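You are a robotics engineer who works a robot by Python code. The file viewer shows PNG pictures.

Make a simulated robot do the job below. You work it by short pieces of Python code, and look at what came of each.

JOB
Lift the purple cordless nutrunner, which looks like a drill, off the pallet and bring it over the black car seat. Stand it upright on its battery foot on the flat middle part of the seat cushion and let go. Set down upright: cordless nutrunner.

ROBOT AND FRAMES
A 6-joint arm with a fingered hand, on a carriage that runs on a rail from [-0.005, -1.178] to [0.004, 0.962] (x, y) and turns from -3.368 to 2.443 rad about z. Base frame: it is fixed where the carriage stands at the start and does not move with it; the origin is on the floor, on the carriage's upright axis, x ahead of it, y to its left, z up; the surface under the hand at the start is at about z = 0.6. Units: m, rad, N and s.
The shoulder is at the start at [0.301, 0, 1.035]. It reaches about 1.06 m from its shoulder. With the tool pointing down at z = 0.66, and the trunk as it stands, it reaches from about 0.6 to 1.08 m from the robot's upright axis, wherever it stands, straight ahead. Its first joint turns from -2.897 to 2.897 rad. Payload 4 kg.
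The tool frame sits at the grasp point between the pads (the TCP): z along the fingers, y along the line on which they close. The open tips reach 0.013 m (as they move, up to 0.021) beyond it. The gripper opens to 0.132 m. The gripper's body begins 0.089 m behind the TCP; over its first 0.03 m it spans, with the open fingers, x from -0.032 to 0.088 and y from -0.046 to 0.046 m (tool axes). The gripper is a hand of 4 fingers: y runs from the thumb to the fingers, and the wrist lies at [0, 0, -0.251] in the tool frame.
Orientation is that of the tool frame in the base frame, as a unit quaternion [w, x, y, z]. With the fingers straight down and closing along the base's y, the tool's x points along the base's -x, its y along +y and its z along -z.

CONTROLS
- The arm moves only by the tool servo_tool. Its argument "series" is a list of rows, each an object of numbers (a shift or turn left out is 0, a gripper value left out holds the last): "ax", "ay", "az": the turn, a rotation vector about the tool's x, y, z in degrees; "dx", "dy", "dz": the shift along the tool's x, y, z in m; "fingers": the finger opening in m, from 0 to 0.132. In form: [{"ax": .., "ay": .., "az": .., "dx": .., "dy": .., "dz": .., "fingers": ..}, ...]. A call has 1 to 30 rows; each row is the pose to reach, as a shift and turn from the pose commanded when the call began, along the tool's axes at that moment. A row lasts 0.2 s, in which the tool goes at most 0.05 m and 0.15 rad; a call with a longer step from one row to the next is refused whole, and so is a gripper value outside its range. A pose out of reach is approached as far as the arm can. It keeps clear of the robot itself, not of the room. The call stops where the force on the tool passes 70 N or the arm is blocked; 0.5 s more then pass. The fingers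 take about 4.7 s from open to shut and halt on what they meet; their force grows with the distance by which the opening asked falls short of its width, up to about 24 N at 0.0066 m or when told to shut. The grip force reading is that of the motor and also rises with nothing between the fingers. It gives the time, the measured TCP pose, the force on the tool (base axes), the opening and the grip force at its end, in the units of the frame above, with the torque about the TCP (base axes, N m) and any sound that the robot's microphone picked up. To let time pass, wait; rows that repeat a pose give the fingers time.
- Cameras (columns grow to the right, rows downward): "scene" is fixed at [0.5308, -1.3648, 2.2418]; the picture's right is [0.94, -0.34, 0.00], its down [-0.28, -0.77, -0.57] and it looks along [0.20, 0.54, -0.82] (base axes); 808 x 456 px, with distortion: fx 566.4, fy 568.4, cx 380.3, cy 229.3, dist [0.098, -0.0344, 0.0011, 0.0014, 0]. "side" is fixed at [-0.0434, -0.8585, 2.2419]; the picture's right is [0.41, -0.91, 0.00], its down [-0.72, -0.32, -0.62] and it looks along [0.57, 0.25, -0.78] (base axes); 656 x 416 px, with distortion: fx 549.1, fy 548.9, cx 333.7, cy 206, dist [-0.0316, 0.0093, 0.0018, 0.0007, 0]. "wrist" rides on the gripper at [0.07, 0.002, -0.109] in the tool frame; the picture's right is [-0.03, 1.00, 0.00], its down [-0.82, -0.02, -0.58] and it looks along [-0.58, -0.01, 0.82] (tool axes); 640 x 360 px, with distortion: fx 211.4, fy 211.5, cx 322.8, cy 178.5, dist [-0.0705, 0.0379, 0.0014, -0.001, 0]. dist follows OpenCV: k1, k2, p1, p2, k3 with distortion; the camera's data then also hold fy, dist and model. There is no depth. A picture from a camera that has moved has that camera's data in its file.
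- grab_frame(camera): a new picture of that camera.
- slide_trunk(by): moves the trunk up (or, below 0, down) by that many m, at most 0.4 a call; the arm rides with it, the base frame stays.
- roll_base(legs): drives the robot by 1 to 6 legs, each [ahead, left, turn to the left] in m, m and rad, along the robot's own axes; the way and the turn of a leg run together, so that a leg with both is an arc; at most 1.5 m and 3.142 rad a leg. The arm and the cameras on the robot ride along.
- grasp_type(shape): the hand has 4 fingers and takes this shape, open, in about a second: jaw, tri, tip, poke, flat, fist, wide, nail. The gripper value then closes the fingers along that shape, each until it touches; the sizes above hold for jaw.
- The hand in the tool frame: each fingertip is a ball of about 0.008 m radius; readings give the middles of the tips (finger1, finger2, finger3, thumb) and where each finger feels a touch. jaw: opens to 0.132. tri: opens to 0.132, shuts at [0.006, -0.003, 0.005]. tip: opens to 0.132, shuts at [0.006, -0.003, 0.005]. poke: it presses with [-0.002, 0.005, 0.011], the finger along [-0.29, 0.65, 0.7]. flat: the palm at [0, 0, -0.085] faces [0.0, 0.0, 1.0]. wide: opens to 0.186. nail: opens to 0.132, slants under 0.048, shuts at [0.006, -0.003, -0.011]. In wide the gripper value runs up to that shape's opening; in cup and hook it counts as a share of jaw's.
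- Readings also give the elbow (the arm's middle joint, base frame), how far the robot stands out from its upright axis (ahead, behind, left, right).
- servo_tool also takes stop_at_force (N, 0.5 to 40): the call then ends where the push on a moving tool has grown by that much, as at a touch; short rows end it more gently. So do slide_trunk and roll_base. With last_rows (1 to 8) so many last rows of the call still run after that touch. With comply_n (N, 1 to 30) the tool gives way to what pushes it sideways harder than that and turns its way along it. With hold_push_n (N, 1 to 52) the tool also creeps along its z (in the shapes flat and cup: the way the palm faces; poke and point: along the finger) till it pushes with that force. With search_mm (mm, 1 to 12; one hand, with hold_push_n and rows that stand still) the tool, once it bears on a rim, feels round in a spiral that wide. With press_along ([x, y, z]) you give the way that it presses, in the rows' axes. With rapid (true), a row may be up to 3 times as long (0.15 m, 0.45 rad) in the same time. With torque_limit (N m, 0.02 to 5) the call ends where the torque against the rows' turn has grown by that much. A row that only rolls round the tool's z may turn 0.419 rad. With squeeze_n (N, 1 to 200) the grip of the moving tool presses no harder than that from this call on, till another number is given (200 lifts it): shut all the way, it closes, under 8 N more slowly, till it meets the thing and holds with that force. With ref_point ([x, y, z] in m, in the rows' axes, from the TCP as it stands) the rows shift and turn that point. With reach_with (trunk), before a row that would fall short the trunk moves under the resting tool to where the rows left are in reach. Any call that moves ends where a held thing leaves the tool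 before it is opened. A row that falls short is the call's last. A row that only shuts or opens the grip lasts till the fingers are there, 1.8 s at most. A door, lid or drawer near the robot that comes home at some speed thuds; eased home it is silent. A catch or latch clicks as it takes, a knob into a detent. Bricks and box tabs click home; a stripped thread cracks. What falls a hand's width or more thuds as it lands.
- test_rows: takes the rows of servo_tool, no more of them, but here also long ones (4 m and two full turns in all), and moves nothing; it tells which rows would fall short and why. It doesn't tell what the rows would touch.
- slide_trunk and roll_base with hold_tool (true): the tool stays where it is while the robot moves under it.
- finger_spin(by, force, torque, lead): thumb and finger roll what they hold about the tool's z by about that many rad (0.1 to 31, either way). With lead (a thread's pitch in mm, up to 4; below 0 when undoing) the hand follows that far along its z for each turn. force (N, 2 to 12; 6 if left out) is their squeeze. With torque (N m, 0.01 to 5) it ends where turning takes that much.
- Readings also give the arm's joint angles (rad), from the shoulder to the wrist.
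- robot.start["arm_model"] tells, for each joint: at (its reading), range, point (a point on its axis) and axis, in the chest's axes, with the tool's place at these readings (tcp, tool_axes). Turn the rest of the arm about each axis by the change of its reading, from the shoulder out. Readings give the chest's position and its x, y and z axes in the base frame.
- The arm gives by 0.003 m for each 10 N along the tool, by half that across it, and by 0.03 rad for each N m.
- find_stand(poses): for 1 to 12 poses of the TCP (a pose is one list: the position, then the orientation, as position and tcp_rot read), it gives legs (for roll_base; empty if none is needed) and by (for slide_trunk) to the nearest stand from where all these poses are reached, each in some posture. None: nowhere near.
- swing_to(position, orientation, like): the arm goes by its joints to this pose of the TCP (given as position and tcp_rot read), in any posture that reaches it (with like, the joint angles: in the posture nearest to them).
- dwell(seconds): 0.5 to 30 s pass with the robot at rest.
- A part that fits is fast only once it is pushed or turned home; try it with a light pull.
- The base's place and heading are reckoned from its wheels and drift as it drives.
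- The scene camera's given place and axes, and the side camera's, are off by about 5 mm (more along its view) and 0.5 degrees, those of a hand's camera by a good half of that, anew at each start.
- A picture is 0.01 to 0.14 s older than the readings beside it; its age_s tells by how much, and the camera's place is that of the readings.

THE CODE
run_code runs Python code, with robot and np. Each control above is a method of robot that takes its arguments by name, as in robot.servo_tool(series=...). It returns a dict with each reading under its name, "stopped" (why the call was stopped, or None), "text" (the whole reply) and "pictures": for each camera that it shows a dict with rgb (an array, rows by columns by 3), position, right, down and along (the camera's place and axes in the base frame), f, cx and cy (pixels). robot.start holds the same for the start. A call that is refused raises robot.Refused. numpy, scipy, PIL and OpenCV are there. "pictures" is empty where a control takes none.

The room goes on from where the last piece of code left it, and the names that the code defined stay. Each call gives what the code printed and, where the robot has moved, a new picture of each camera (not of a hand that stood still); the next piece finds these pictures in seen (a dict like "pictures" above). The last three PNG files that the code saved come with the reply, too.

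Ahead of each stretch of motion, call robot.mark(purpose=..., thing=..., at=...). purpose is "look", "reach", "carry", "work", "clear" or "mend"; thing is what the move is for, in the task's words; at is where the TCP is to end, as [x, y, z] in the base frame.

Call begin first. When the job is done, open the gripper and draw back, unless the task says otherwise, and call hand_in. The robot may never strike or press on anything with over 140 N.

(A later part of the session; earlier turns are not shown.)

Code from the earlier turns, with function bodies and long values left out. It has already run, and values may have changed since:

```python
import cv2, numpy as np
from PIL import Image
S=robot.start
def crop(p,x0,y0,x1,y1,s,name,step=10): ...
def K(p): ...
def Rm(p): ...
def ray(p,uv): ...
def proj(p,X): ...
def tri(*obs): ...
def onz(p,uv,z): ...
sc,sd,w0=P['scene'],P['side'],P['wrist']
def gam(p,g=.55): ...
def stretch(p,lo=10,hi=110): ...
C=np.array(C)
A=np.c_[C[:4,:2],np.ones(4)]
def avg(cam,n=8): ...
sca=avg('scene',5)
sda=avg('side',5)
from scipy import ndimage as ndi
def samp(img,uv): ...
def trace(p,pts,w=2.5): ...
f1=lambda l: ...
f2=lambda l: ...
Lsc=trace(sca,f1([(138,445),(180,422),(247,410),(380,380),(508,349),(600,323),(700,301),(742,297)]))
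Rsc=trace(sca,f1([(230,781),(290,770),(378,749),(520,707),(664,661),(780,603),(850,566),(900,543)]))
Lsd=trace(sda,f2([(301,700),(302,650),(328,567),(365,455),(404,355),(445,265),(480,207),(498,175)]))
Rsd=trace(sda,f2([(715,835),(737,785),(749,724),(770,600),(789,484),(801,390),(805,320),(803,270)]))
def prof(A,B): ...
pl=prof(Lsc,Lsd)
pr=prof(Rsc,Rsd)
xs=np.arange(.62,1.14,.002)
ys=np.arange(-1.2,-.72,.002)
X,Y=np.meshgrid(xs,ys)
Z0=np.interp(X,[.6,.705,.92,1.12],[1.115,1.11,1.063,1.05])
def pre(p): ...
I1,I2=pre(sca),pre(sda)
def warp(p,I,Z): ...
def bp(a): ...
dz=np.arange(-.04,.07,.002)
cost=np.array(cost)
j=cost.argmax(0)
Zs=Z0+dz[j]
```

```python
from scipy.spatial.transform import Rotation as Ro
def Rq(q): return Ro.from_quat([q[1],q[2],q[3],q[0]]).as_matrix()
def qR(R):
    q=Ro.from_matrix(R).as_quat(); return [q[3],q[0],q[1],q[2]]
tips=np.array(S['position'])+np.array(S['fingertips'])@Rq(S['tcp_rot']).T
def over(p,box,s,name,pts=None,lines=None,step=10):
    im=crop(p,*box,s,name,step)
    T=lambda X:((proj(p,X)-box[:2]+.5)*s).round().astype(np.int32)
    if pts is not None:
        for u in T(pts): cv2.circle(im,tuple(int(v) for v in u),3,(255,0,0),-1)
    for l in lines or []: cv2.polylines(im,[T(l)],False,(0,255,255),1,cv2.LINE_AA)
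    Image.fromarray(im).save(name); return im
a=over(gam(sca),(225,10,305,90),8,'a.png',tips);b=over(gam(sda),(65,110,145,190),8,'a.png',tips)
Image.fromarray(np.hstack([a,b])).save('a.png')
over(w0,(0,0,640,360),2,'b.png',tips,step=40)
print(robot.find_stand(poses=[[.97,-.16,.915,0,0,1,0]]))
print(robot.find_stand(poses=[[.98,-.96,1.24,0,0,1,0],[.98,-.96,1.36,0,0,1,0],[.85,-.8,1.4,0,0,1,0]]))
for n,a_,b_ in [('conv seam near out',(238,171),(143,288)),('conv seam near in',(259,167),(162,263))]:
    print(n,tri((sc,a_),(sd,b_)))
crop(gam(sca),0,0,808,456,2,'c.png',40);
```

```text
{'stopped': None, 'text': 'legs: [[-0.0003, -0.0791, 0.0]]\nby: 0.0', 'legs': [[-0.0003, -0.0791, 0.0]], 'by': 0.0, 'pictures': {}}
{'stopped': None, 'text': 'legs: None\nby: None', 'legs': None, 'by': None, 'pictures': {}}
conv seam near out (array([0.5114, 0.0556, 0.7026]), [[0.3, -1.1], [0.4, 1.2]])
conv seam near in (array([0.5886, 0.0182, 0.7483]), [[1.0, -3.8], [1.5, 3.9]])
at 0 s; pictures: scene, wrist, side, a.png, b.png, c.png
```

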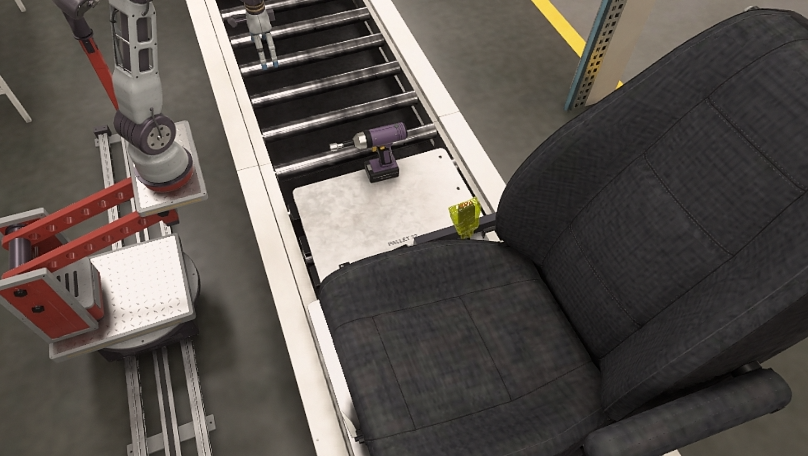

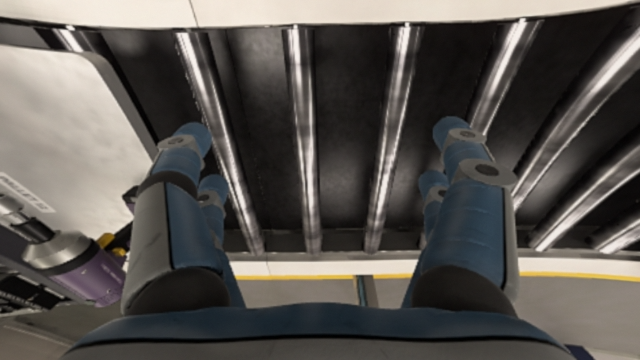

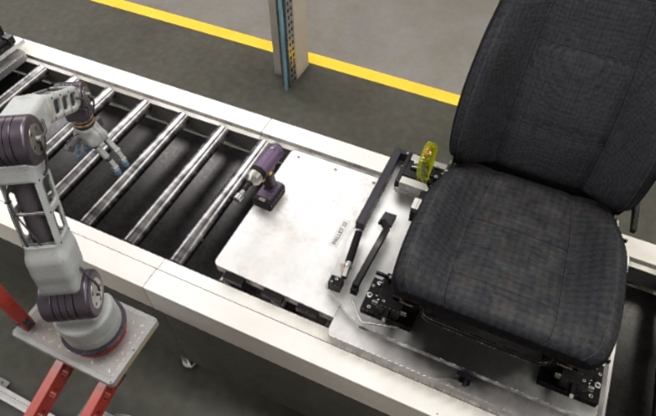

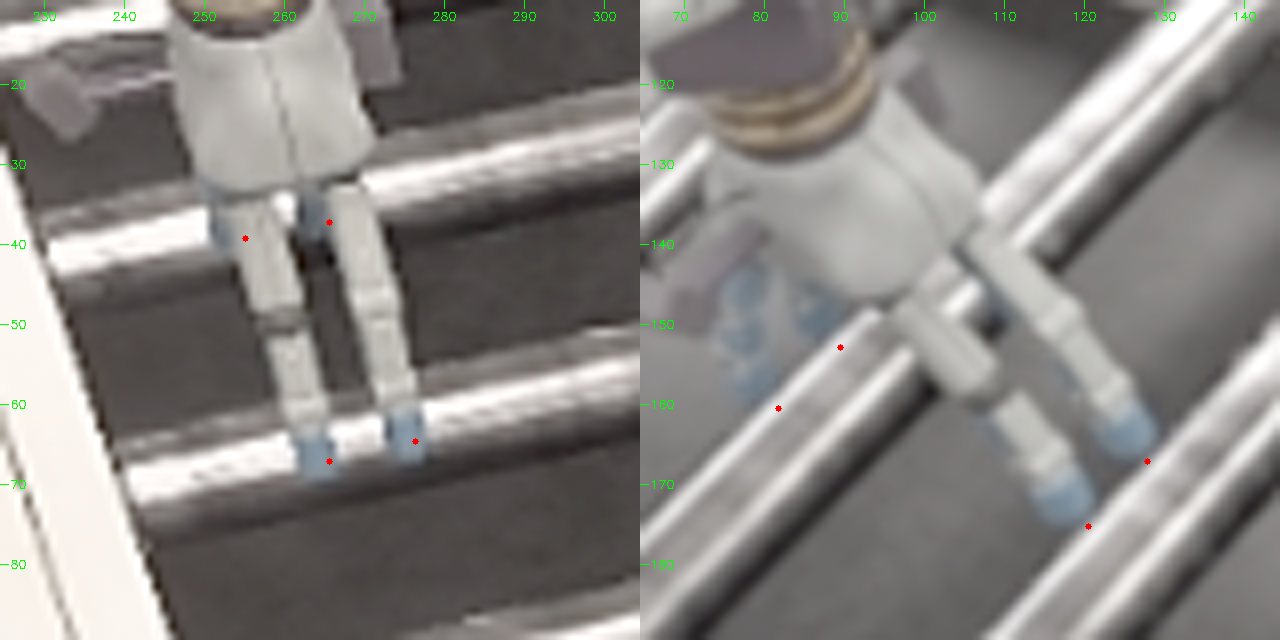

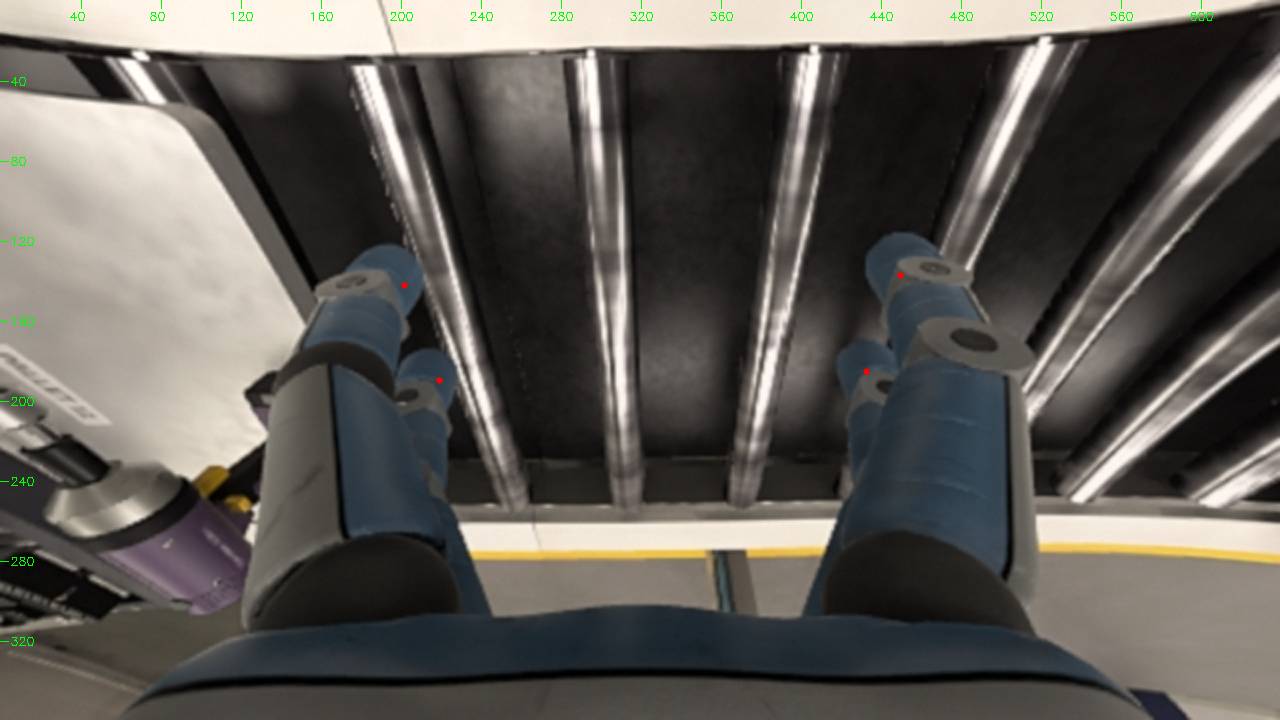

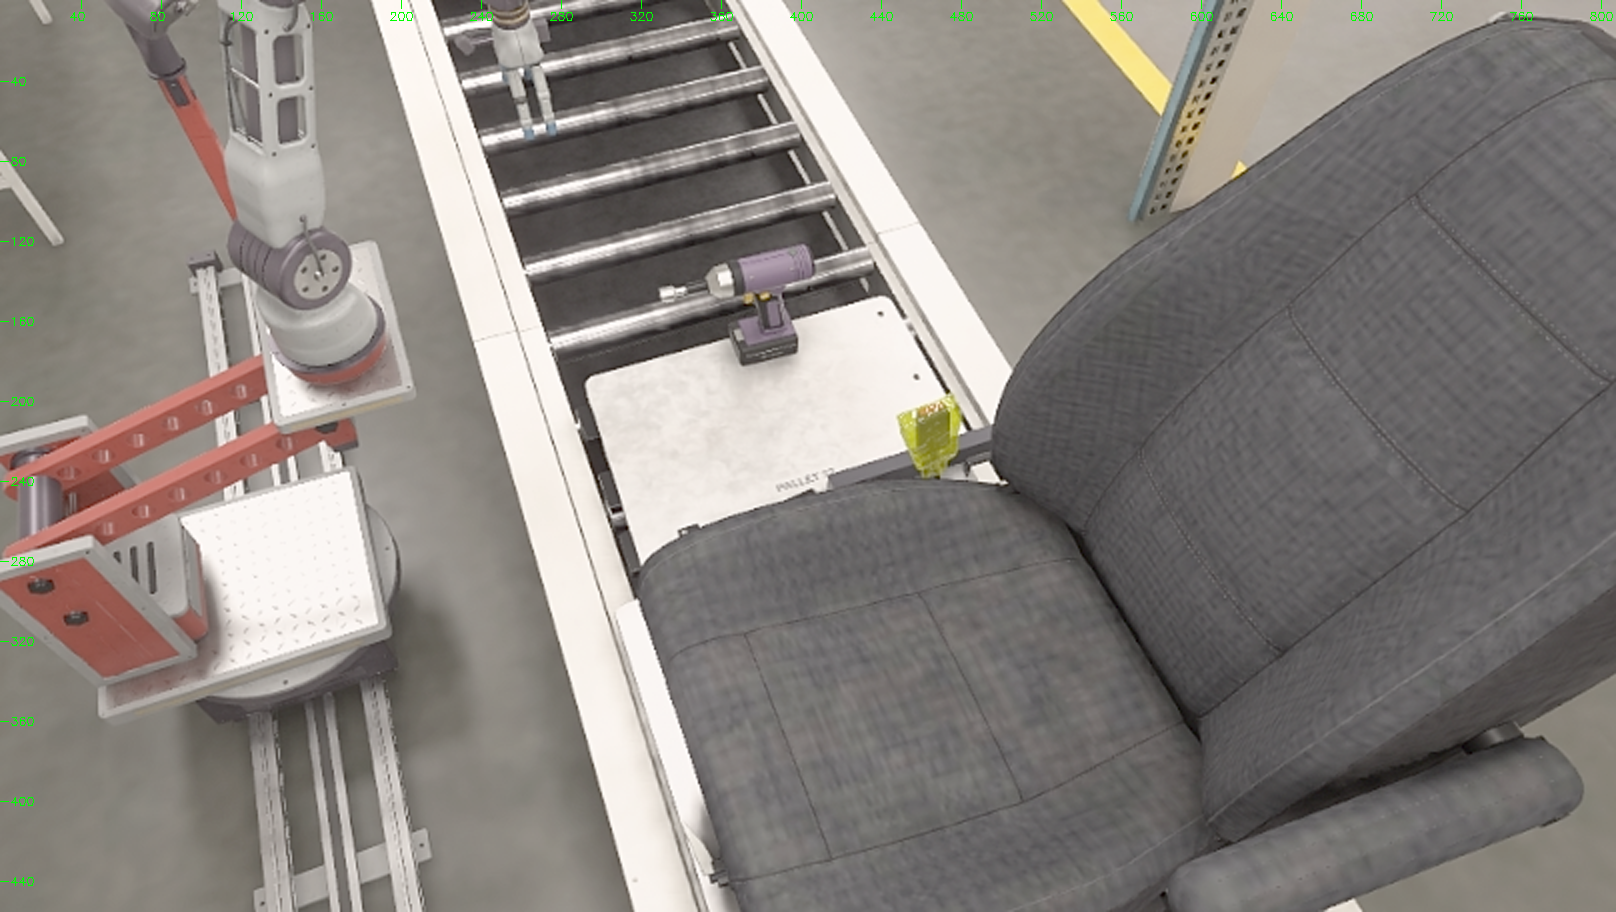

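```python
R0=Rq([0,0,1,0])
def Rp(deg,yaw=0): return Ro.from_euler('z',yaw,degrees=True).as_matrix()@Ro.from_euler('y',-deg,degrees=True).as_matrix()@R0
print(Rp(20))
for th in (0,10,15,20,25):
    for x,z in ((.98,1.235),(.98,1.28),(.98,1.33),(.93,1.36),(.85,1.38),(.8,1.4)):
        r=robot.find_stand(poses=[[x,-.96,z]+qR(Rp(th))]); print(th,x,z,r['legs'],r['by'])
def rows_to(p0,Ra,poses,fing=None):
    out=[]
    for i,(p,R) in enumerate(poses):
        d=Ra.T@(np.array(p)-p0); a=Ro.from_matrix(Ra.T@R).as_rotvec(degrees=True)
        r=dict(dx=d[0],dy=d[1],dz=d[2],ax=a[0],ay=a[1],az=a[2]); r={k:float(v) for k,v in r.items()}
        if fing is not None: r['fingers']=float(fing[i] if np.ndim(fing) else fing)
        out.append(r)
    return out
p0=np.array(S['position'])
for th in (0,10,15,20):
    print(th,robot.test_rows(series=rows_to(p0,R0,[([.97-.1*np.tan(np.radians(th)),-.16,1.02],Rp(th)),([.97,-.16,.915],Rp(th)),([.96,-.16,1.0],Rp(th)),([.85,-.16,1.13],Rp(th))]))['text'])
```

```text
[[-0.93969262  0.          0.34202014]
 [ 0.          1.          0.        ]
 [-0.34202014  0.         -0.93969262]]
0 0.98 1.235 None None
0 0.98 1.28 None None
0 0.98 1.33 None None
0 0.93 1.36 None None
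0 0.85 1.38 None None
0 0.8 1.4 [[-0.0034, -0.829, 0.0]] 0.2
10 0.98 1.235 None None
10 0.98 1.28 None None
10 0.98 1.33 None None
10 0.93 1.36 None None
10 0.85 1.38 [[-0.0034, -0.829, 0.0]] 0.1
10 0.8 1.4 [[-0.0034, -0.829, 0.0]] 0.2
15 0.98 1.235 [[-0.0034, -0.829, 0.0]] 0.1
15 0.98 1.28 None None
15 0.98 1.33 None None
15 0.93 1.36 None None
15 0.85 1.38 [[-0.0034, -0.829, 0.0]] 0.1
15 0.8 1.4 [[-0.0034, -0.829, 0.0]] 0.2
20 0.98 1.235 [[-0.0034, -0.829, 0.0]] 0.1
20 0.98 1.28 [[-0.0034, -0.829, 0.0]] 0.1
20 0.98 1.33 None None
20 0.93 1.36 [[-0.0034, -0.829, 0.0]] 0.1
20 0.85 1.38 [[-0.0034, -0.829, 0.0]] 0.1
20 0.8 1.4 [[-0.0038, -0.904, 0.0]] 0.2
25 0.98 1.235 [[-0.0034, -0.829, 0.0]] 0.1
25 0.98 1.28 [[-0.0034, -0.829, 0.0]] 0.1
25 0.98 1.33 [[-0.0034, -0.829, 0.0]] 0.1
25 0.93 1.36 [[-0.0034, -0.829, 0.0]] 0.1
25 0.85 1.38 [[-0.0038, -0.904, 0.0]] 0.2
25 0.8 1.4 [[-0.0038, -0.904, 0.0]] 0.2
0 every row is in reach
fingertips at the last pose, as now bent (base frame): [[0.832, -0.086, 1.125], [0.868, -0.086, 1.125], [0.868, -0.234, 1.125], [0.832, -0.234, 1.125]]
10 every row is in reach
fingertips at the last pose, as now bent (base frame): [[0.833, -0.086, 1.122], [0.868, -0.086, 1.128], [0.868, -0.234, 1.128], [0.833, -0.234, 1.122]]
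15 every row is in reach
fingertips at the last pose, as now bent (base frame): [[0.833, -0.086, 1.12], [0.868, -0.086, 1.13], [0.868, -0.234, 1.13], [0.833, -0.234, 1.12]]
20 every row is in reach
fingertips at the last pose, as now bent (base frame): [[0.834, -0.086, 1.119], [0.868, -0.086, 1.131], [0.868, -0.234, 1.131], [0.834, -0.234, 1.119]]
at 0 s; pictures: scene, wrist, side
```

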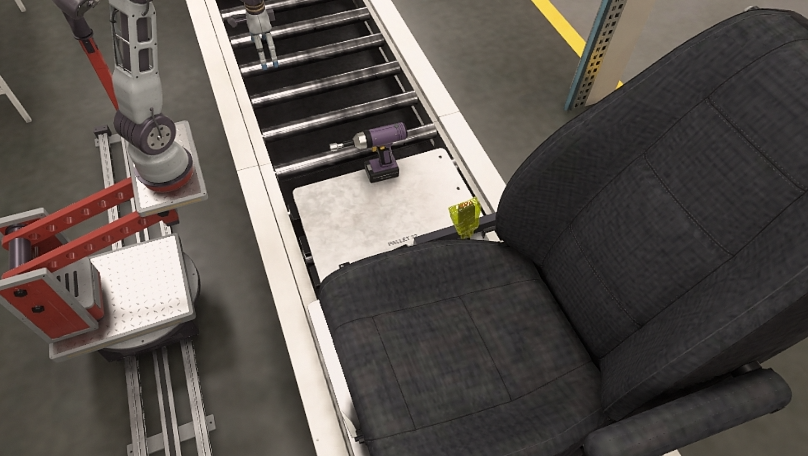

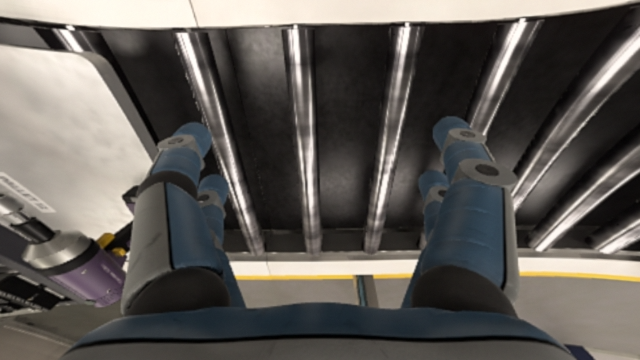

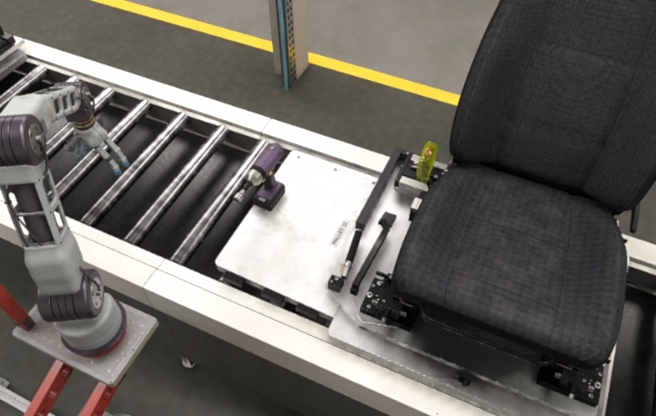

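```python
from scipy.optimize import least_squares
def adj(p,v):
    q=dict(p); R=Ro.from_rotvec(v[3:]).as_matrix()@Rm(p); q['position']=p['position']+Rm(p).T@v[:3]; q['right'],q['down'],q['along']=R; return q
views={'sc':(sc,0),'sd':(sd,1),'w0':(w0,2)}
feat={'led':dict(sc=(396,125.5),sd=(271.3,147.2),w0=(89,302)),
'fwd':dict(sc=(382,147.3),sd=(270.2,172.7)),
'batbtn':dict(sc=(369,167),sd=(261.5,199)),
'batc':dict(sc=(370.5,182.3),sd=(270,210.7)),
'batc2':dict(sc=(398.5,175.5),sd=(284.5,191.5)),
'sock':dict(sc=(333,146.5),sd=(238.5,196.5),w0=(6,205)),
'pc':dict(sc=(373.5,171.8),sd=(269.5,199.3)),
'pc2':dict(sc=(368.7,160.3),sd=(256.5,193.5)),
'hole':dict(sc=(440,156.5),sd=(298,156.5)),
'seam':dict(sc=(237,170),sd=(143,288)),
's1':dict(sc=(372,316.3),sd=(451.6,271.4)),'s2':dict(sc=(459,296),sd=(470.6,218.4)),'s3':dict(sc=(511,400),sd=(566.9,250.6)),'s4':dict(sc=(415.7,429.3),sd=(556.9,310.6))}
known=[('sc',tips[2],(275,64.5),.7),('sc',tips[3],(263.7,66.5),.7),('sc',tips[1],(264,37),1),('sd',tips[2],(125.5,164.3),.7),('sd',tips[3],(117.6,172.6),.7),('sd',tips[0],(78.8,157.3),1),
('w0',tips[3],(196,138),3),('w0',tips[0],(449,132),3),('w0',tips[2],(216,187),2),('w0',tips[1],(431,183),2)]
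def ba():
    names=list(feat); X0=np.array([tri(*[(views[k][0],u) for k,u in feat[n].items()])[0] for n in names])
    sig=np.array([[.005,.005,.008,.007,.007,.007]]*2+[[.003,.003,.004,.004,.004,.004]])
    def res(v):
        c=v[:18].reshape(3,6);Xs=v[18:].reshape(-1,3);cam={k:adj(p,c[i]) for k,(p,i) in views.items()}
        r=[(c/sig).ravel()]
        for n,x in zip(names,Xs):
            for k,u in feat[n].items(): r.append((proj(cam[k],x)[0]-u)/(1.2 if k[0]=='w' else .5))
        for k,x,u,s in known: r.append((proj(cam[k],x)[0]-u)/s)
        return np.concatenate(r)
    s=least_squares(res,np.r_[np.zeros(18),X0.ravel()],x_scale=.01)
    c=s.x[:18].reshape(3,6);print(c.round(4),s.cost,len(s.fun)-len(s.x));F=dict(zip(names,s.x[18:].reshape(-1,3)))
    for n in F: print(n,F[n].round(4))
    return c,F
cal,F=ba()
def model(c,yaw=0,r=.029,h=.185,R=None):
    # c: centre of the battery's sole
    L=[];t=np.linspace(0,2*np.pi,25)
    for x,rr in((.068,r),(-.04,r),(-.055,r),(-.172,.012)): L.append(np.c_[np.full(25,x),rr*np.cos(t),h+rr*np.sin(t)])
    L.append(np.array([[-.172,0,h],[.068,0,h]]))
    for z in(0,.042): L.append(np.array([[-.054,-.036,z],[.054,-.036,z],[.054,.036,z],[-.054,.036,z],[-.054,-.036,z]]))
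    R=Ro.from_euler('z',yaw,degrees=True).as_matrix() if R is None else R
    return [l@R.T+c for l in L]
c0=np.array([(F['batc'][0]+F['batc2'][0])/2,(F['led'][1]+F['batbtn'][1])/2,F['hole'][2]]);print(c0)
yaw=np.degrees(np.arctan2(*(F['led']-F['sock'])[1::-1]));print(yaw)
M=model(c0,yaw)
over(adj(sca,cal[0]),(320,105,430,195),10,'a.png',None,M);over(adj(sda,cal[1]),(215,130,315,220),10,'b.png',None,M);over(adj(w0,cal[2]),(0,170,180,330),6,'c.png',None,M);
```

```text
[[ 0.0002  0.0025 -0.0012  0.0007 -0.0011 -0.0048]
 [-0.0006 -0.0001  0.0043  0.0039 -0.0037  0.0019]
 [ 0.0016  0.0017  0.0013  0.0013 -0.0006  0.0025]] 8.00431347140933 38
led [ 1.0193 -0.173   0.9576]
fwd [ 0.9687 -0.1877  0.8923]
batbtn [ 0.9306 -0.1643  0.7867]
batc [ 0.9238 -0.1967  0.7462]
batc2 [ 1.0245 -0.2001  0.7422]
sock [ 0.8163 -0.1603  0.9253]
pc [ 0.9369 -0.1923  0.7911]
pc2 [ 0.9377 -0.1424  0.7959]
hole [ 1.1929 -0.171   0.7447]
seam [0.5088 0.0425 0.7126]
s1 [ 0.703  -0.8403  1.1114]
s2 [ 0.9187 -0.8387  1.0606]
s3 [ 0.9168 -1.0944  1.0628]
s4 [ 0.7027 -1.0919  1.107 ]
[ 0.97415133 -0.16864164  0.74471257]
-3.572840768391947
at 0 s; pictures: a.png, b.png, c.png
```

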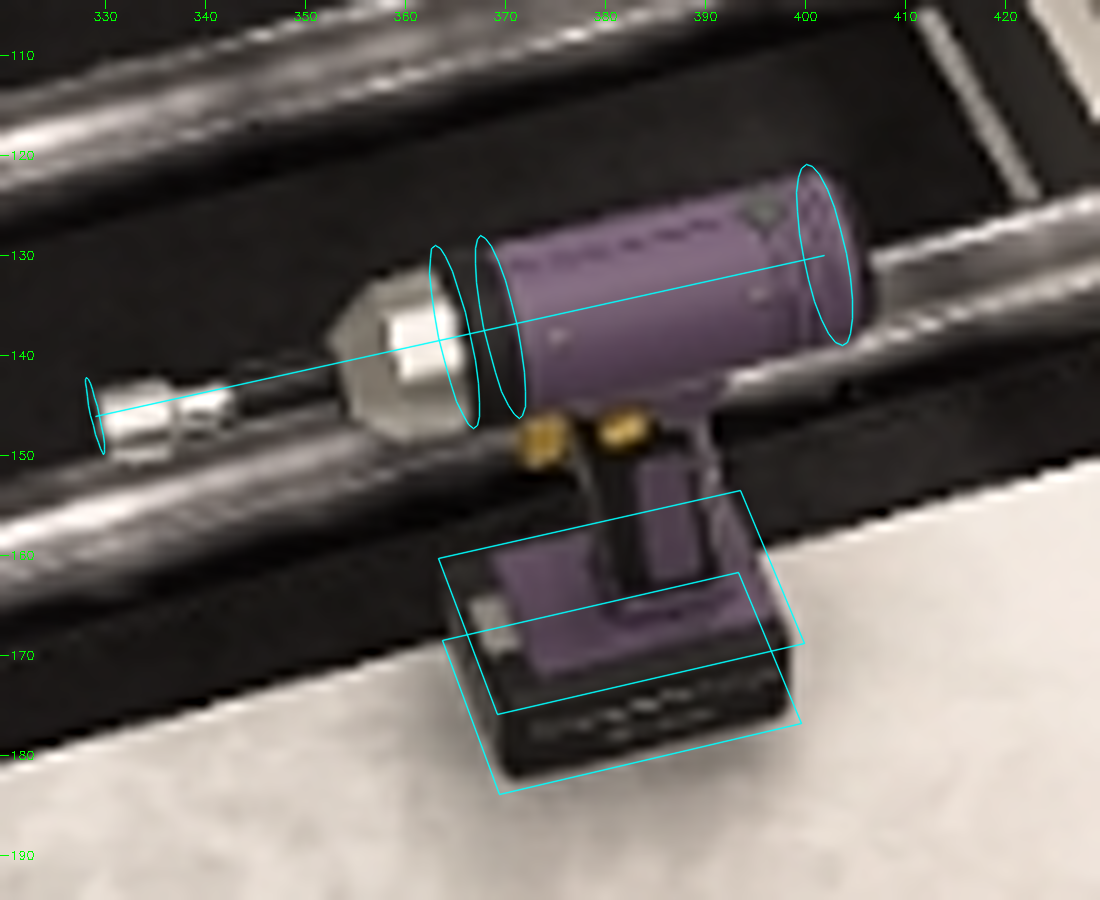

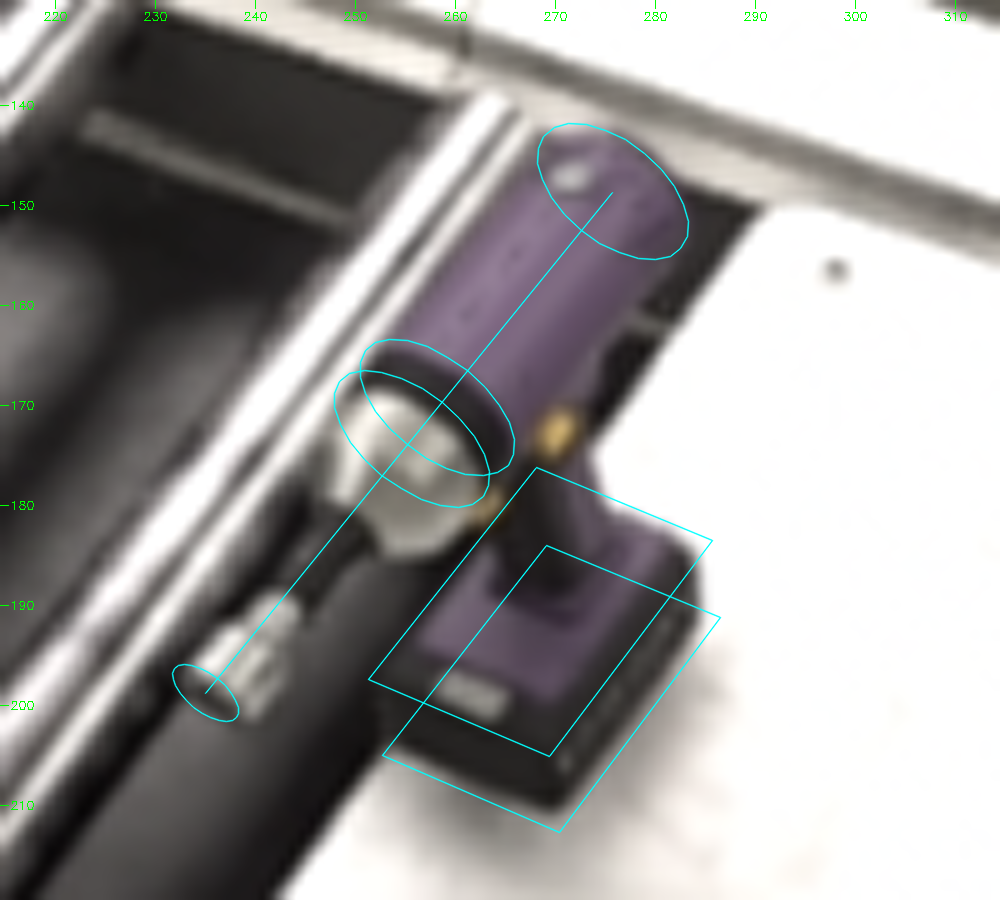

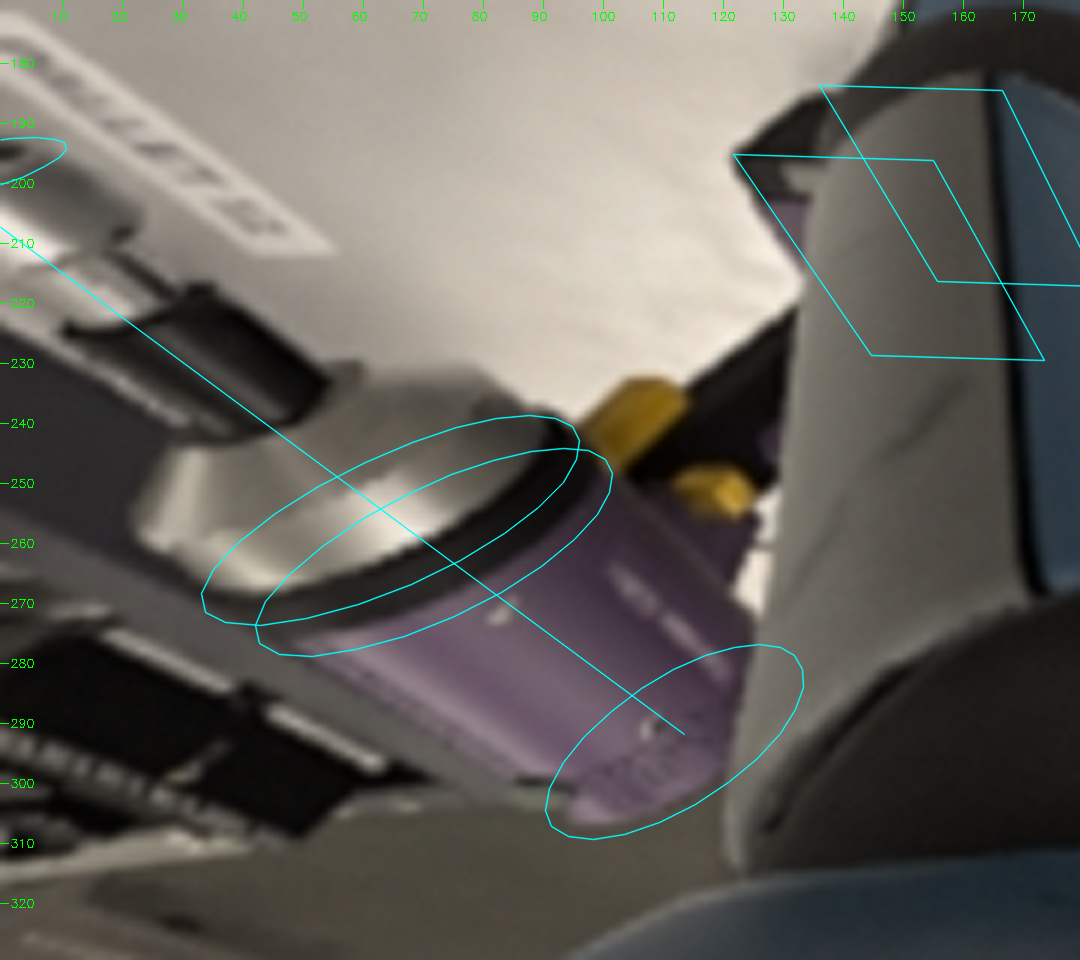

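```python
from scipy.spatial.transform import Slerp
from scipy.special import comb
def path(ctrl,Ra,Rb,vmax=.045,nmin=3):
    ctrl=np.array(ctrl,float);n=len(ctrl)-1;t=np.linspace(0,1,400)
    B=sum(comb(n,i)*(t**i*(1-t)**(n-i))[:,None]*ctrl[i] for i in range(n+1))
    s=np.r_[0,np.cumsum(np.linalg.norm(np.diff(B,axis=0),axis=1))]
    N=max(nmin,int(np.ceil(s[-1]*1.34/vmax)))
    u=np.linspace(0,1,1001);v=np.minimum(1,np.minimum(u,1-u)/.25);e=np.cumsum(v);e/=e[-1]
    f=np.interp(np.arange(1,N+1)/N,u,e);sl=Slerp([0,1],Ro.from_matrix([Ra,Rb]))
    return [(np.array([np.interp(k*s[-1],s,B[:,i]) for i in range(3)]),sl(min(k,1)).as_matrix()) for k in f]
Rg=Rp(20,-3)
G=np.array([.975,-.169,.917]);pre_=G-Rg[:,2]*.10
poses=path([p0,[.80,.05,1.05],pre_-Rg[:,2]*.05+[0,.01,0],pre_],R0,Rg)
rows=rows_to(p0,R0,poses,np.linspace(.132,.094,len(poses)+1)[1:])
print(len(rows),robot.test_rows(series=rows)['text'])
robot.mark(purpose='reach',thing='cordless nutrunner',at=G.tolist())
r=robot.servo_tool(series=rows);print(r['text'])
w1=r['pictures']['wrist']
M=model(np.array([.974,-.169,.744]),-3,.027,.184)
over(adj(w1,cal[2]),(160,0,480,360),3,'a.png',None,M,20);
```

```text
15 every row is in reach
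fingertips at the last pose, as now bent (base frame): [[0.929, -0.093, 1.0], [0.963, -0.095, 1.012], [0.955, -0.243, 1.012], [0.921, -0.241, 1.0]]
t: 3.5
position: [0.9396, -0.1683, 1.0111]
tcp_rot: [0.173, 0.024, 0.985, -0.006]
contact_force: [0.0, -0.3, -0.4]
ft_torque: [-0.02, 0.01, 0.04]
opening: 0.095
grasp_force: 0.1
shape: jaw
fingertips: [[0.0177, 0.0549, 0.0064], [-0.0176, 0.0545, 0.0054], [-0.0182, -0.0551, 0.0054], [0.0185, -0.0553, 0.0051]]
joint angles: [0.288, 0.471, 0.0, 1.606, 0.117, 0.728, -1.885]
elbow: [0.5181, -0.0654, 1.3929]
joints allow a turn about the tool's z of: [4.887, -1.047]
trunk travel left (down, up): [-0.35, 0.278]
robot x, y, heading: [0.0025, -0.0009, -0.002]
stands out: [0.973, 0.3, 1.192, 1.409]
chest position: [0.3005, -0.0007, 1.0344]
chest axes: [[1.0, 0.0, 0.0], [0.0, 1.0, 0.0], [0.0, 0.0, 1.0]]
Traceback (most recent call last):
  File "code9", line 19, in <module>
    w1=r['pictures']['wrist']
       ~~~~~~~~~~~~~^^^^^^^^^
KeyError: 'wrist'
at 4 s; pictures: scene, wrist, side
```

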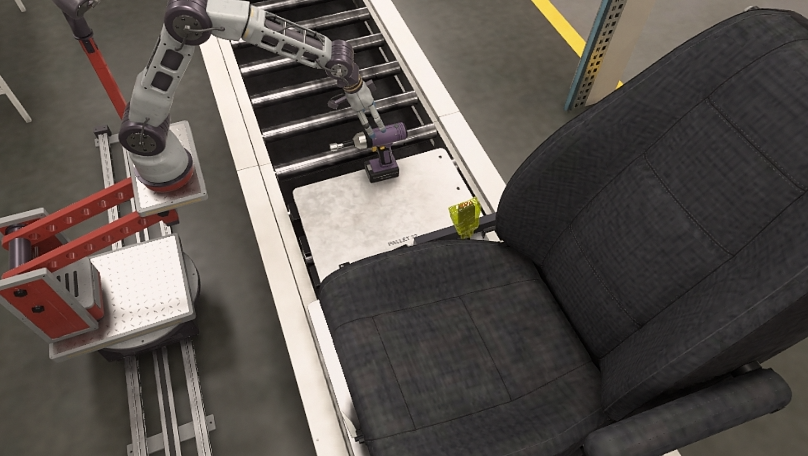

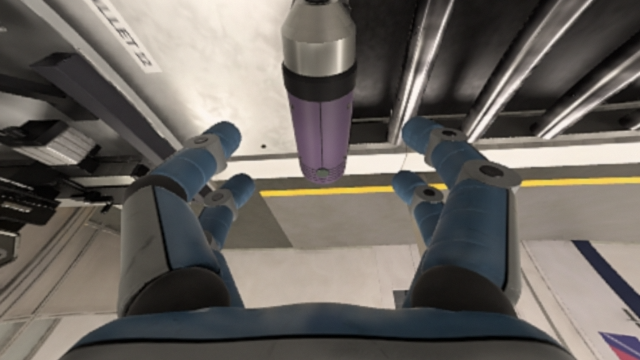

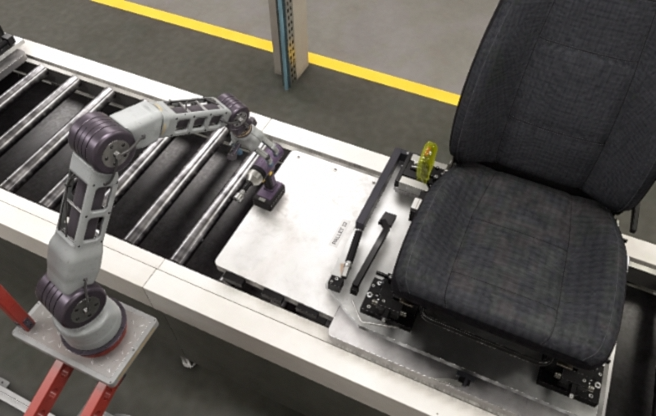

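```python
w1=seen['wrist']
M=model(np.array([.974,-.169,.744]),-3,.027,.184)
tips1=np.array(r['position'])+np.array(r['fingertips'])@Rq(r['tcp_rot']).T
over(adj(w1,cal[2]),(180,0,460,220),5,'a.png',np.vstack([tips1,F['led'],F['hole']]),M,20);
a=over(gam(adj(seen['scene'],cal[0]),.7),(320,70,420,190),7,'b.png',tips1);b=over(gam(adj(seen['side'],cal[1]),.7),(205,100,305,220),7,'b.png',tips1)
Image.fromarray(np.hstack([a,b])).save('b.png')
```

```text
at 4 s; pictures: a.png, b.png
```

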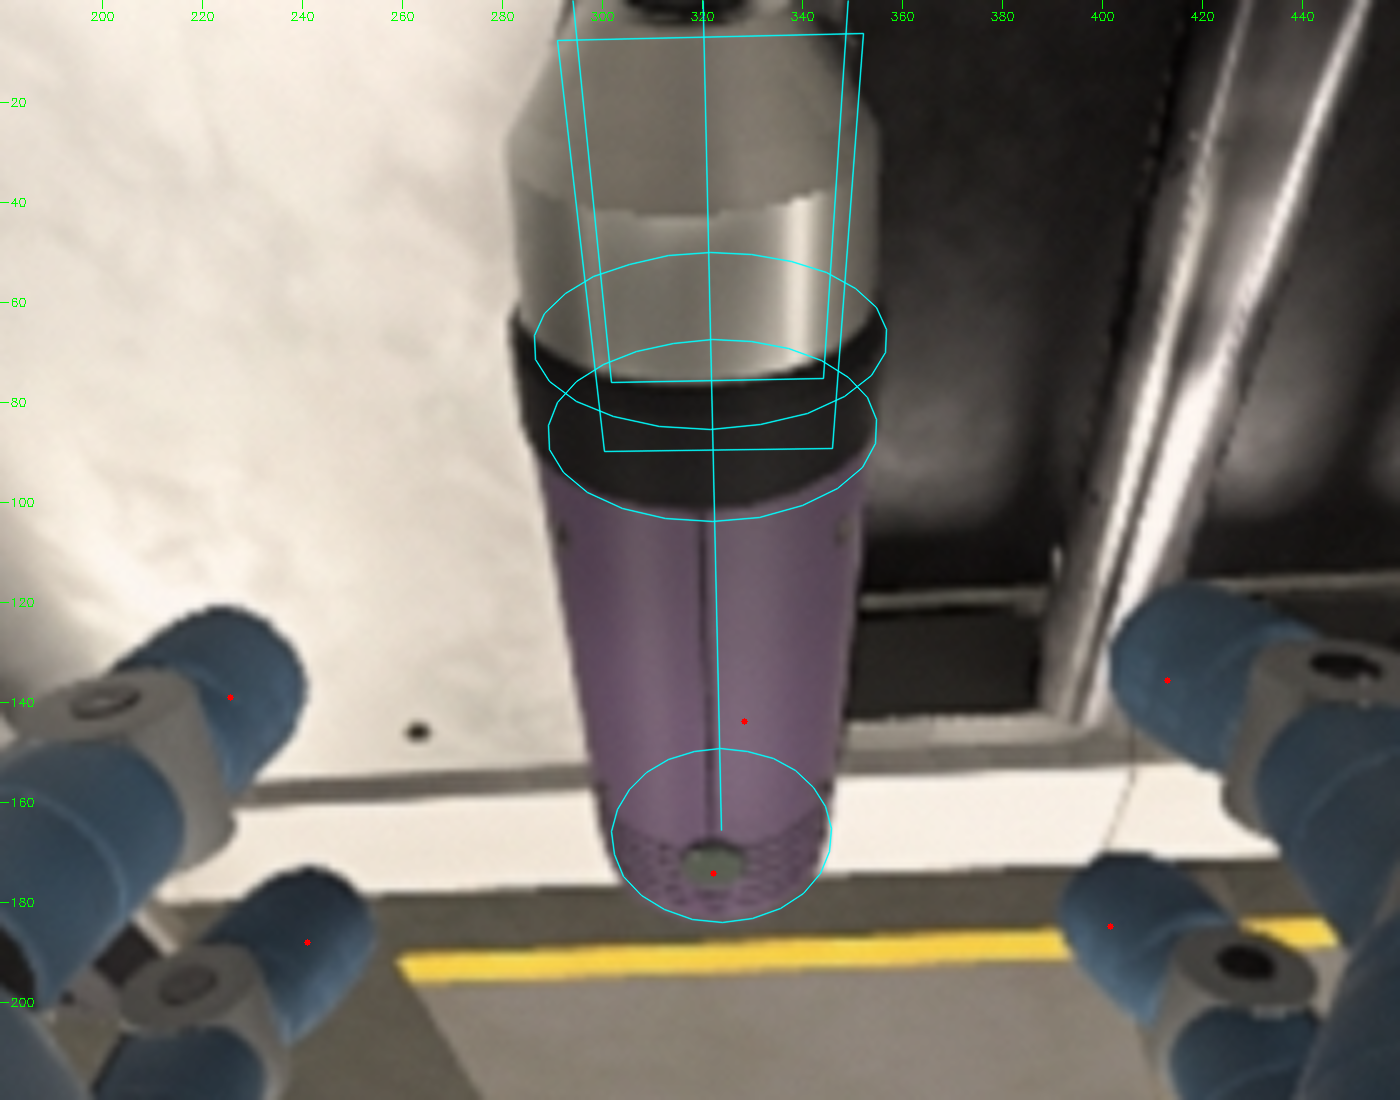

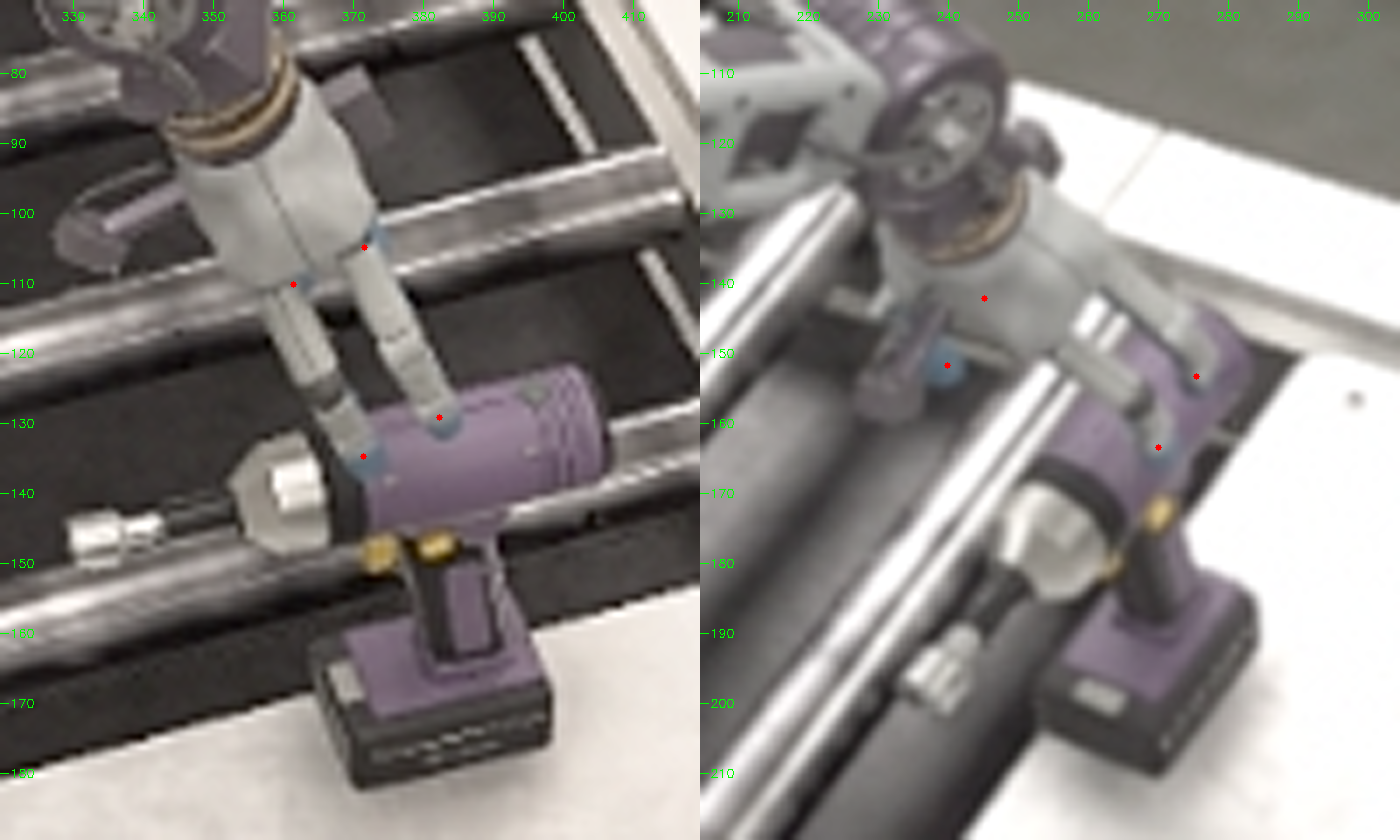

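```python
cur=pre_.copy()
G=np.array([.969,-.1708,.9195])
robot.mark(purpose='reach',thing='cordless nutrunner',at=G.tolist())
poses=path([cur,G],Rg,Rg,vmax=.025)
n=len(poses)
rows=rows_to(cur,Rg,poses+[poses[-1]]*3,list(np.linspace(.094,.08,n+1)[1:])+[0,0,0])
r=robot.servo_tool(series=rows);print(r['text']);cur=G.copy()
```

```text
t: 7.5
position: [0.9681, -0.1715, 0.9189]
tcp_rot: [0.175, 0.027, 0.984, -0.002]
contact_force: [-1.7, -0.1, 0.8]
mean force: [-0.27, -0.66, -0.06]
ft_torque: [0.22, -0.17, 0.02]
opening: 0.041
grasp_force: 23.3
shape: jaw
fingertips: [[0.0185, 0.0258, 0.0045], [-0.0176, 0.0327, 0.004], [-0.0178, -0.0298, 0.0052], [0.0187, -0.0247, 0.0041]]
touch: [[0.0176, 0.0221, 0.0031], [-0.0185, 0.0263, 0.0051], [-0.0186, -0.0263, 0.0036], [0.0181, -0.0247, -0.0076]]
joint angles: [0.281, 0.632, 0.0, 1.599, 0.154, 0.576, -1.913]
elbow: [0.5752, -0.079, 1.3522]
joints allow a turn about the tool's z of: [4.887, -1.047]
trunk travel left (down, up): [-0.35, 0.278]
robot x, y, heading: [0.0025, -0.0009, -0.002]
stands out: [1.0, 0.3, 1.192, 1.409]
chest position: [0.3006, -0.0008, 1.0344]
chest axes: [[1.0, 0.0, -0.0001], [0.0, 1.0, 0.0001], [0.0001, -0.0001, 1.0]]
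at 7 s; pictures: scene, wrist, side
```

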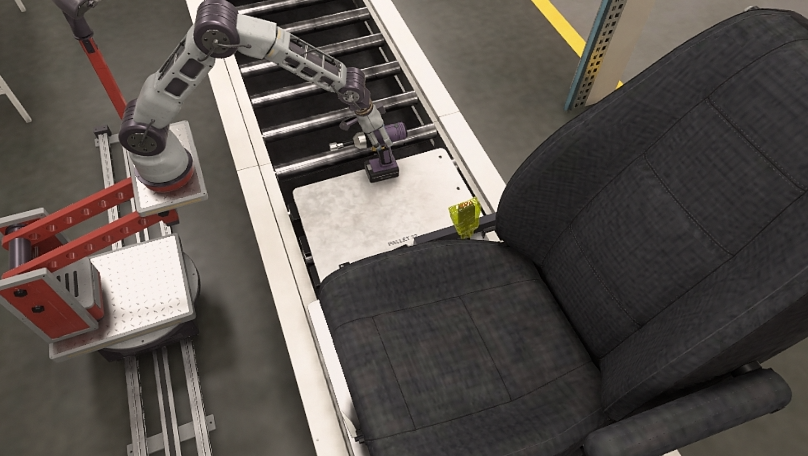

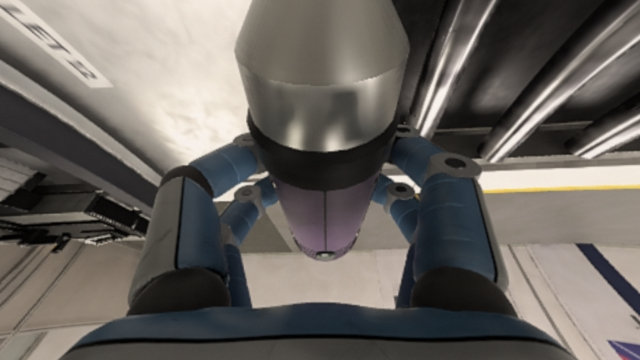

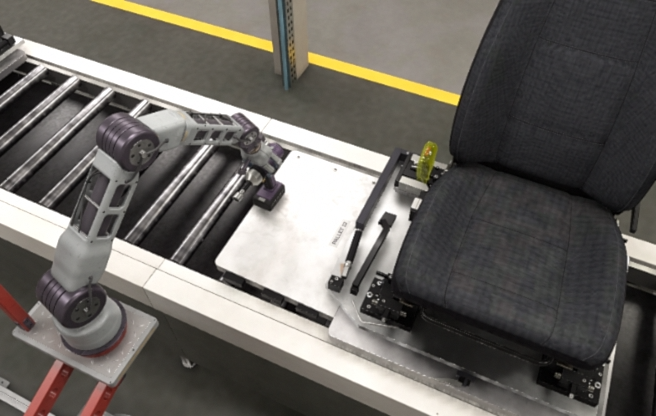

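```python
wg=seen['wrist'];rg=r;scg=seen['scene'];sdg=seen['side']
scc,sdc=adj(sc,cal[0]),adj(sd,cal[1])
xs=np.arange(.62,1.14,.002);ys=np.arange(-1.1,-.66,.002);X,Y=np.meshgrid(xs,ys)
Z0=np.interp(X,[.6,.705,.92,1.12],[1.125,1.12,1.073,1.073])
dz=np.arange(-.03,.12,.001);cost=[]
for d in dz:
    a=bp(warp(scc,I1,Z0+d));b=bp(warp(sdc,I2,Z0+d))
    Gf=lambda v:ndi.gaussian_filter(v.sum(-1),(4,12))
    cost.append(Gf(a*b)/np.sqrt(Gf(a*a)*Gf(b*b)))
cost=np.array(cost);Zs=Z0+dz[cost.argmax(0)]
print('   ',ys[20::10].round(2))
for i in range(20,len(xs),20): print(round(xs[i],2),Zs[20::10,i].round(3))
# backrest: x as a function of y,z
zs=np.arange(1.12,1.6,.002);ys2=np.arange(-1.1,-.68,.002);Zz,Yy=np.meshgrid(zs,ys2);cs=[];dx=np.arange(1.0,1.25,.004)
for d in dx:
    Pp=np.stack([d+(Zz-1.12)*.25,Yy,Zz],-1).reshape(-1,3)
    W=lambda p,I:cv2.remap(I,*[u for u in np.moveaxis(proj(p,Pp).reshape(Zz.shape+(2,)).astype(np.float32),-1,0).copy()],cv2.INTER_CUBIC)
    a=bp(W(scc,I1));b=bp(W(sdc,I2));Gf=lambda v:ndi.gaussian_filter(v.sum(-1),(7,12));cs.append(Gf(a*b)/np.sqrt(Gf(a*a)*Gf(b*b)+1e-9))
cs=np.array(cs);Xs=dx[cs.argmax(0)]+(Zz-1.12)*.25
print(ys2[10::20].round(2))
for i in range(20,len(zs),25): print(round(zs[i],2),Xs[10::20,i].round(2),cs.max(0)[10::20,i].round(1))
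a=over(gam(scg,.7),(320,80,420,190),7,'b.png');b=over(gam(sdg,.7),(205,110,305,220),7,'b.png')
Image.fromarray(np.hstack([a,b])).save('b.png')
```

```text
[-1.06 -1.04 -1.02 -1.   -0.98 -0.96 -0.94 -0.92 -0.9  -0.88 -0.86 -0.84 -0.82 -0.8  -0.78 -0.76 -0.74 -0.72 -0.7  -0.68 -0.66]
0.66 [1.128 1.129 1.13  1.129 1.128 1.13  1.13  1.13  1.131 1.131 1.128 1.124 1.131 1.137 1.142 1.098 1.121 1.123 1.147 1.126 1.204]
0.7 [1.117 1.119 1.119 1.121 1.121 1.122 1.122 1.121 1.121 1.12  1.119 1.115 1.119 1.132 1.142 1.152 1.147 1.139 1.142 1.13  1.201]
0.74 [1.106 1.108 1.109 1.11  1.111 1.111 1.111 1.111 1.11  1.109 1.108 1.103 1.107 1.119 1.136 1.15  1.148 1.134 1.136 1.124 1.123]
0.78 [1.096 1.098 1.099 1.1   1.101 1.101 1.101 1.101 1.1   1.099 1.098 1.093 1.096 1.111 1.128 1.147 1.143 1.13  1.127 1.119 1.154]
0.82 [1.087 1.088 1.09  1.091 1.091 1.092 1.092 1.091 1.091 1.09  1.088 1.083 1.085 1.102 1.119 1.141 1.145 1.119 1.113 1.109 1.088]
0.86 [1.079 1.08  1.082 1.083 1.083 1.084 1.084 1.084 1.083 1.082 1.08  1.075 1.079 1.093 1.112 1.134 1.141 1.127 1.145 1.103 1.074]
0.9 [1.071 1.072 1.074 1.075 1.075 1.075 1.075 1.075 1.074 1.074 1.072 1.068 1.074 1.089 1.106 1.126 1.134 1.132 1.158 1.14  1.062]
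0.94 [1.067 1.069 1.071 1.071 1.072 1.072 1.072 1.072 1.07  1.07  1.069 1.066 1.071 1.086 1.103 1.119 1.119 1.119 1.152 1.043 1.171]
0.98 [1.068 1.07  1.071 1.071 1.072 1.073 1.072 1.073 1.071 1.071 1.069 1.067 1.073 1.086 1.102 1.047 1.108 1.073 1.069 1.172 1.168]
1.02 [1.068 1.07  1.07  1.071 1.071 1.072 1.072 1.072 1.071 1.071 1.069 1.068 1.077 1.086 1.1   1.043 1.176 1.072 1.067 1.179 1.168]
1.06 [1.067 1.069 1.07  1.07  1.07  1.071 1.071 1.07  1.071 1.071 1.069 1.068 1.078 1.084 1.097 1.081 1.168 1.068 1.062 1.182 1.167]
1.1 [1.062 1.066 1.066 1.067 1.067 1.068 1.068 1.067 1.067 1.067 1.056 1.06  1.075 1.083 1.091 1.082 1.172 1.062 1.058 1.187 1.078]
[-1.08 -1.04 -1.   -0.96 -0.92 -0.88 -0.84 -0.8  -0.76 -0.72 -0.68]
1.16 [1.12 1.12 1.11 1.11 1.11 1.12 1.13 1.09 1.23 1.05 1.03] [0.9 0.7 0.7 0.7 0.7 0.6 0.6 0.3 0.2 0.2 0.3]
1.21 [1.14 1.13 1.13 1.12 1.13 1.13 1.14 1.09 1.06 1.06 1.06] [0.8 0.6 0.6 0.6 0.7 0.6 0.6 0.3 0.4 0.6 0.4]
1.26 [1.16 1.15 1.14 1.14 1.14 1.15 1.16 1.1  1.07 1.06 1.06] [0.8 0.6 0.7 0.6 0.6 0.6 0.6 0.3 0.5 0.5 0.2]
1.31 [1.17 1.16 1.16 1.16 1.16 1.16 1.17 1.13 1.08 1.08 1.08] [0.7 0.5 0.5 0.5 0.5 0.5 0.5 0.3 0.5 0.6 0.2]
1.36 [1.2  1.19 1.18 1.18 1.18 1.19 1.2  1.07 1.1  1.1  1.1 ] [0.5 0.4 0.5 0.6 0.5 0.3 0.3 0.3 0.5 0.6 0.4]
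1.41 [1.22 1.22 1.22 1.23 1.21 1.22 1.22 1.11 1.14 1.14 1.13] [0.5 0.4 0.5 0.4 0.5 0.5 0.4 0.3 0.4 0.5 0.6]
1.46 [1.32 1.24 1.24 1.25 1.24 1.25 1.1  1.2  1.21 1.2  1.28] [0.5 0.3 0.4 0.4 0.4 0.2 0.2 0.2 0.3 0.3 0.2]
1.51 [1.32 1.28 1.15 1.35 1.1  1.11 1.12 1.29 1.15 1.22 1.13] [0.5 0.2 0.2 0.3 0.1 0.1 0.  0.2 0.2 0.3 0.2]
1.56 [1.33 1.23 1.11 1.13 1.18 1.22 1.15 1.2  1.16 1.13 1.23] [0.5 0.2 0.2 0.2 0.2 0.2 0.  0.1 0.1 0.1 0.1]
at 7 s; pictures: b.png
```

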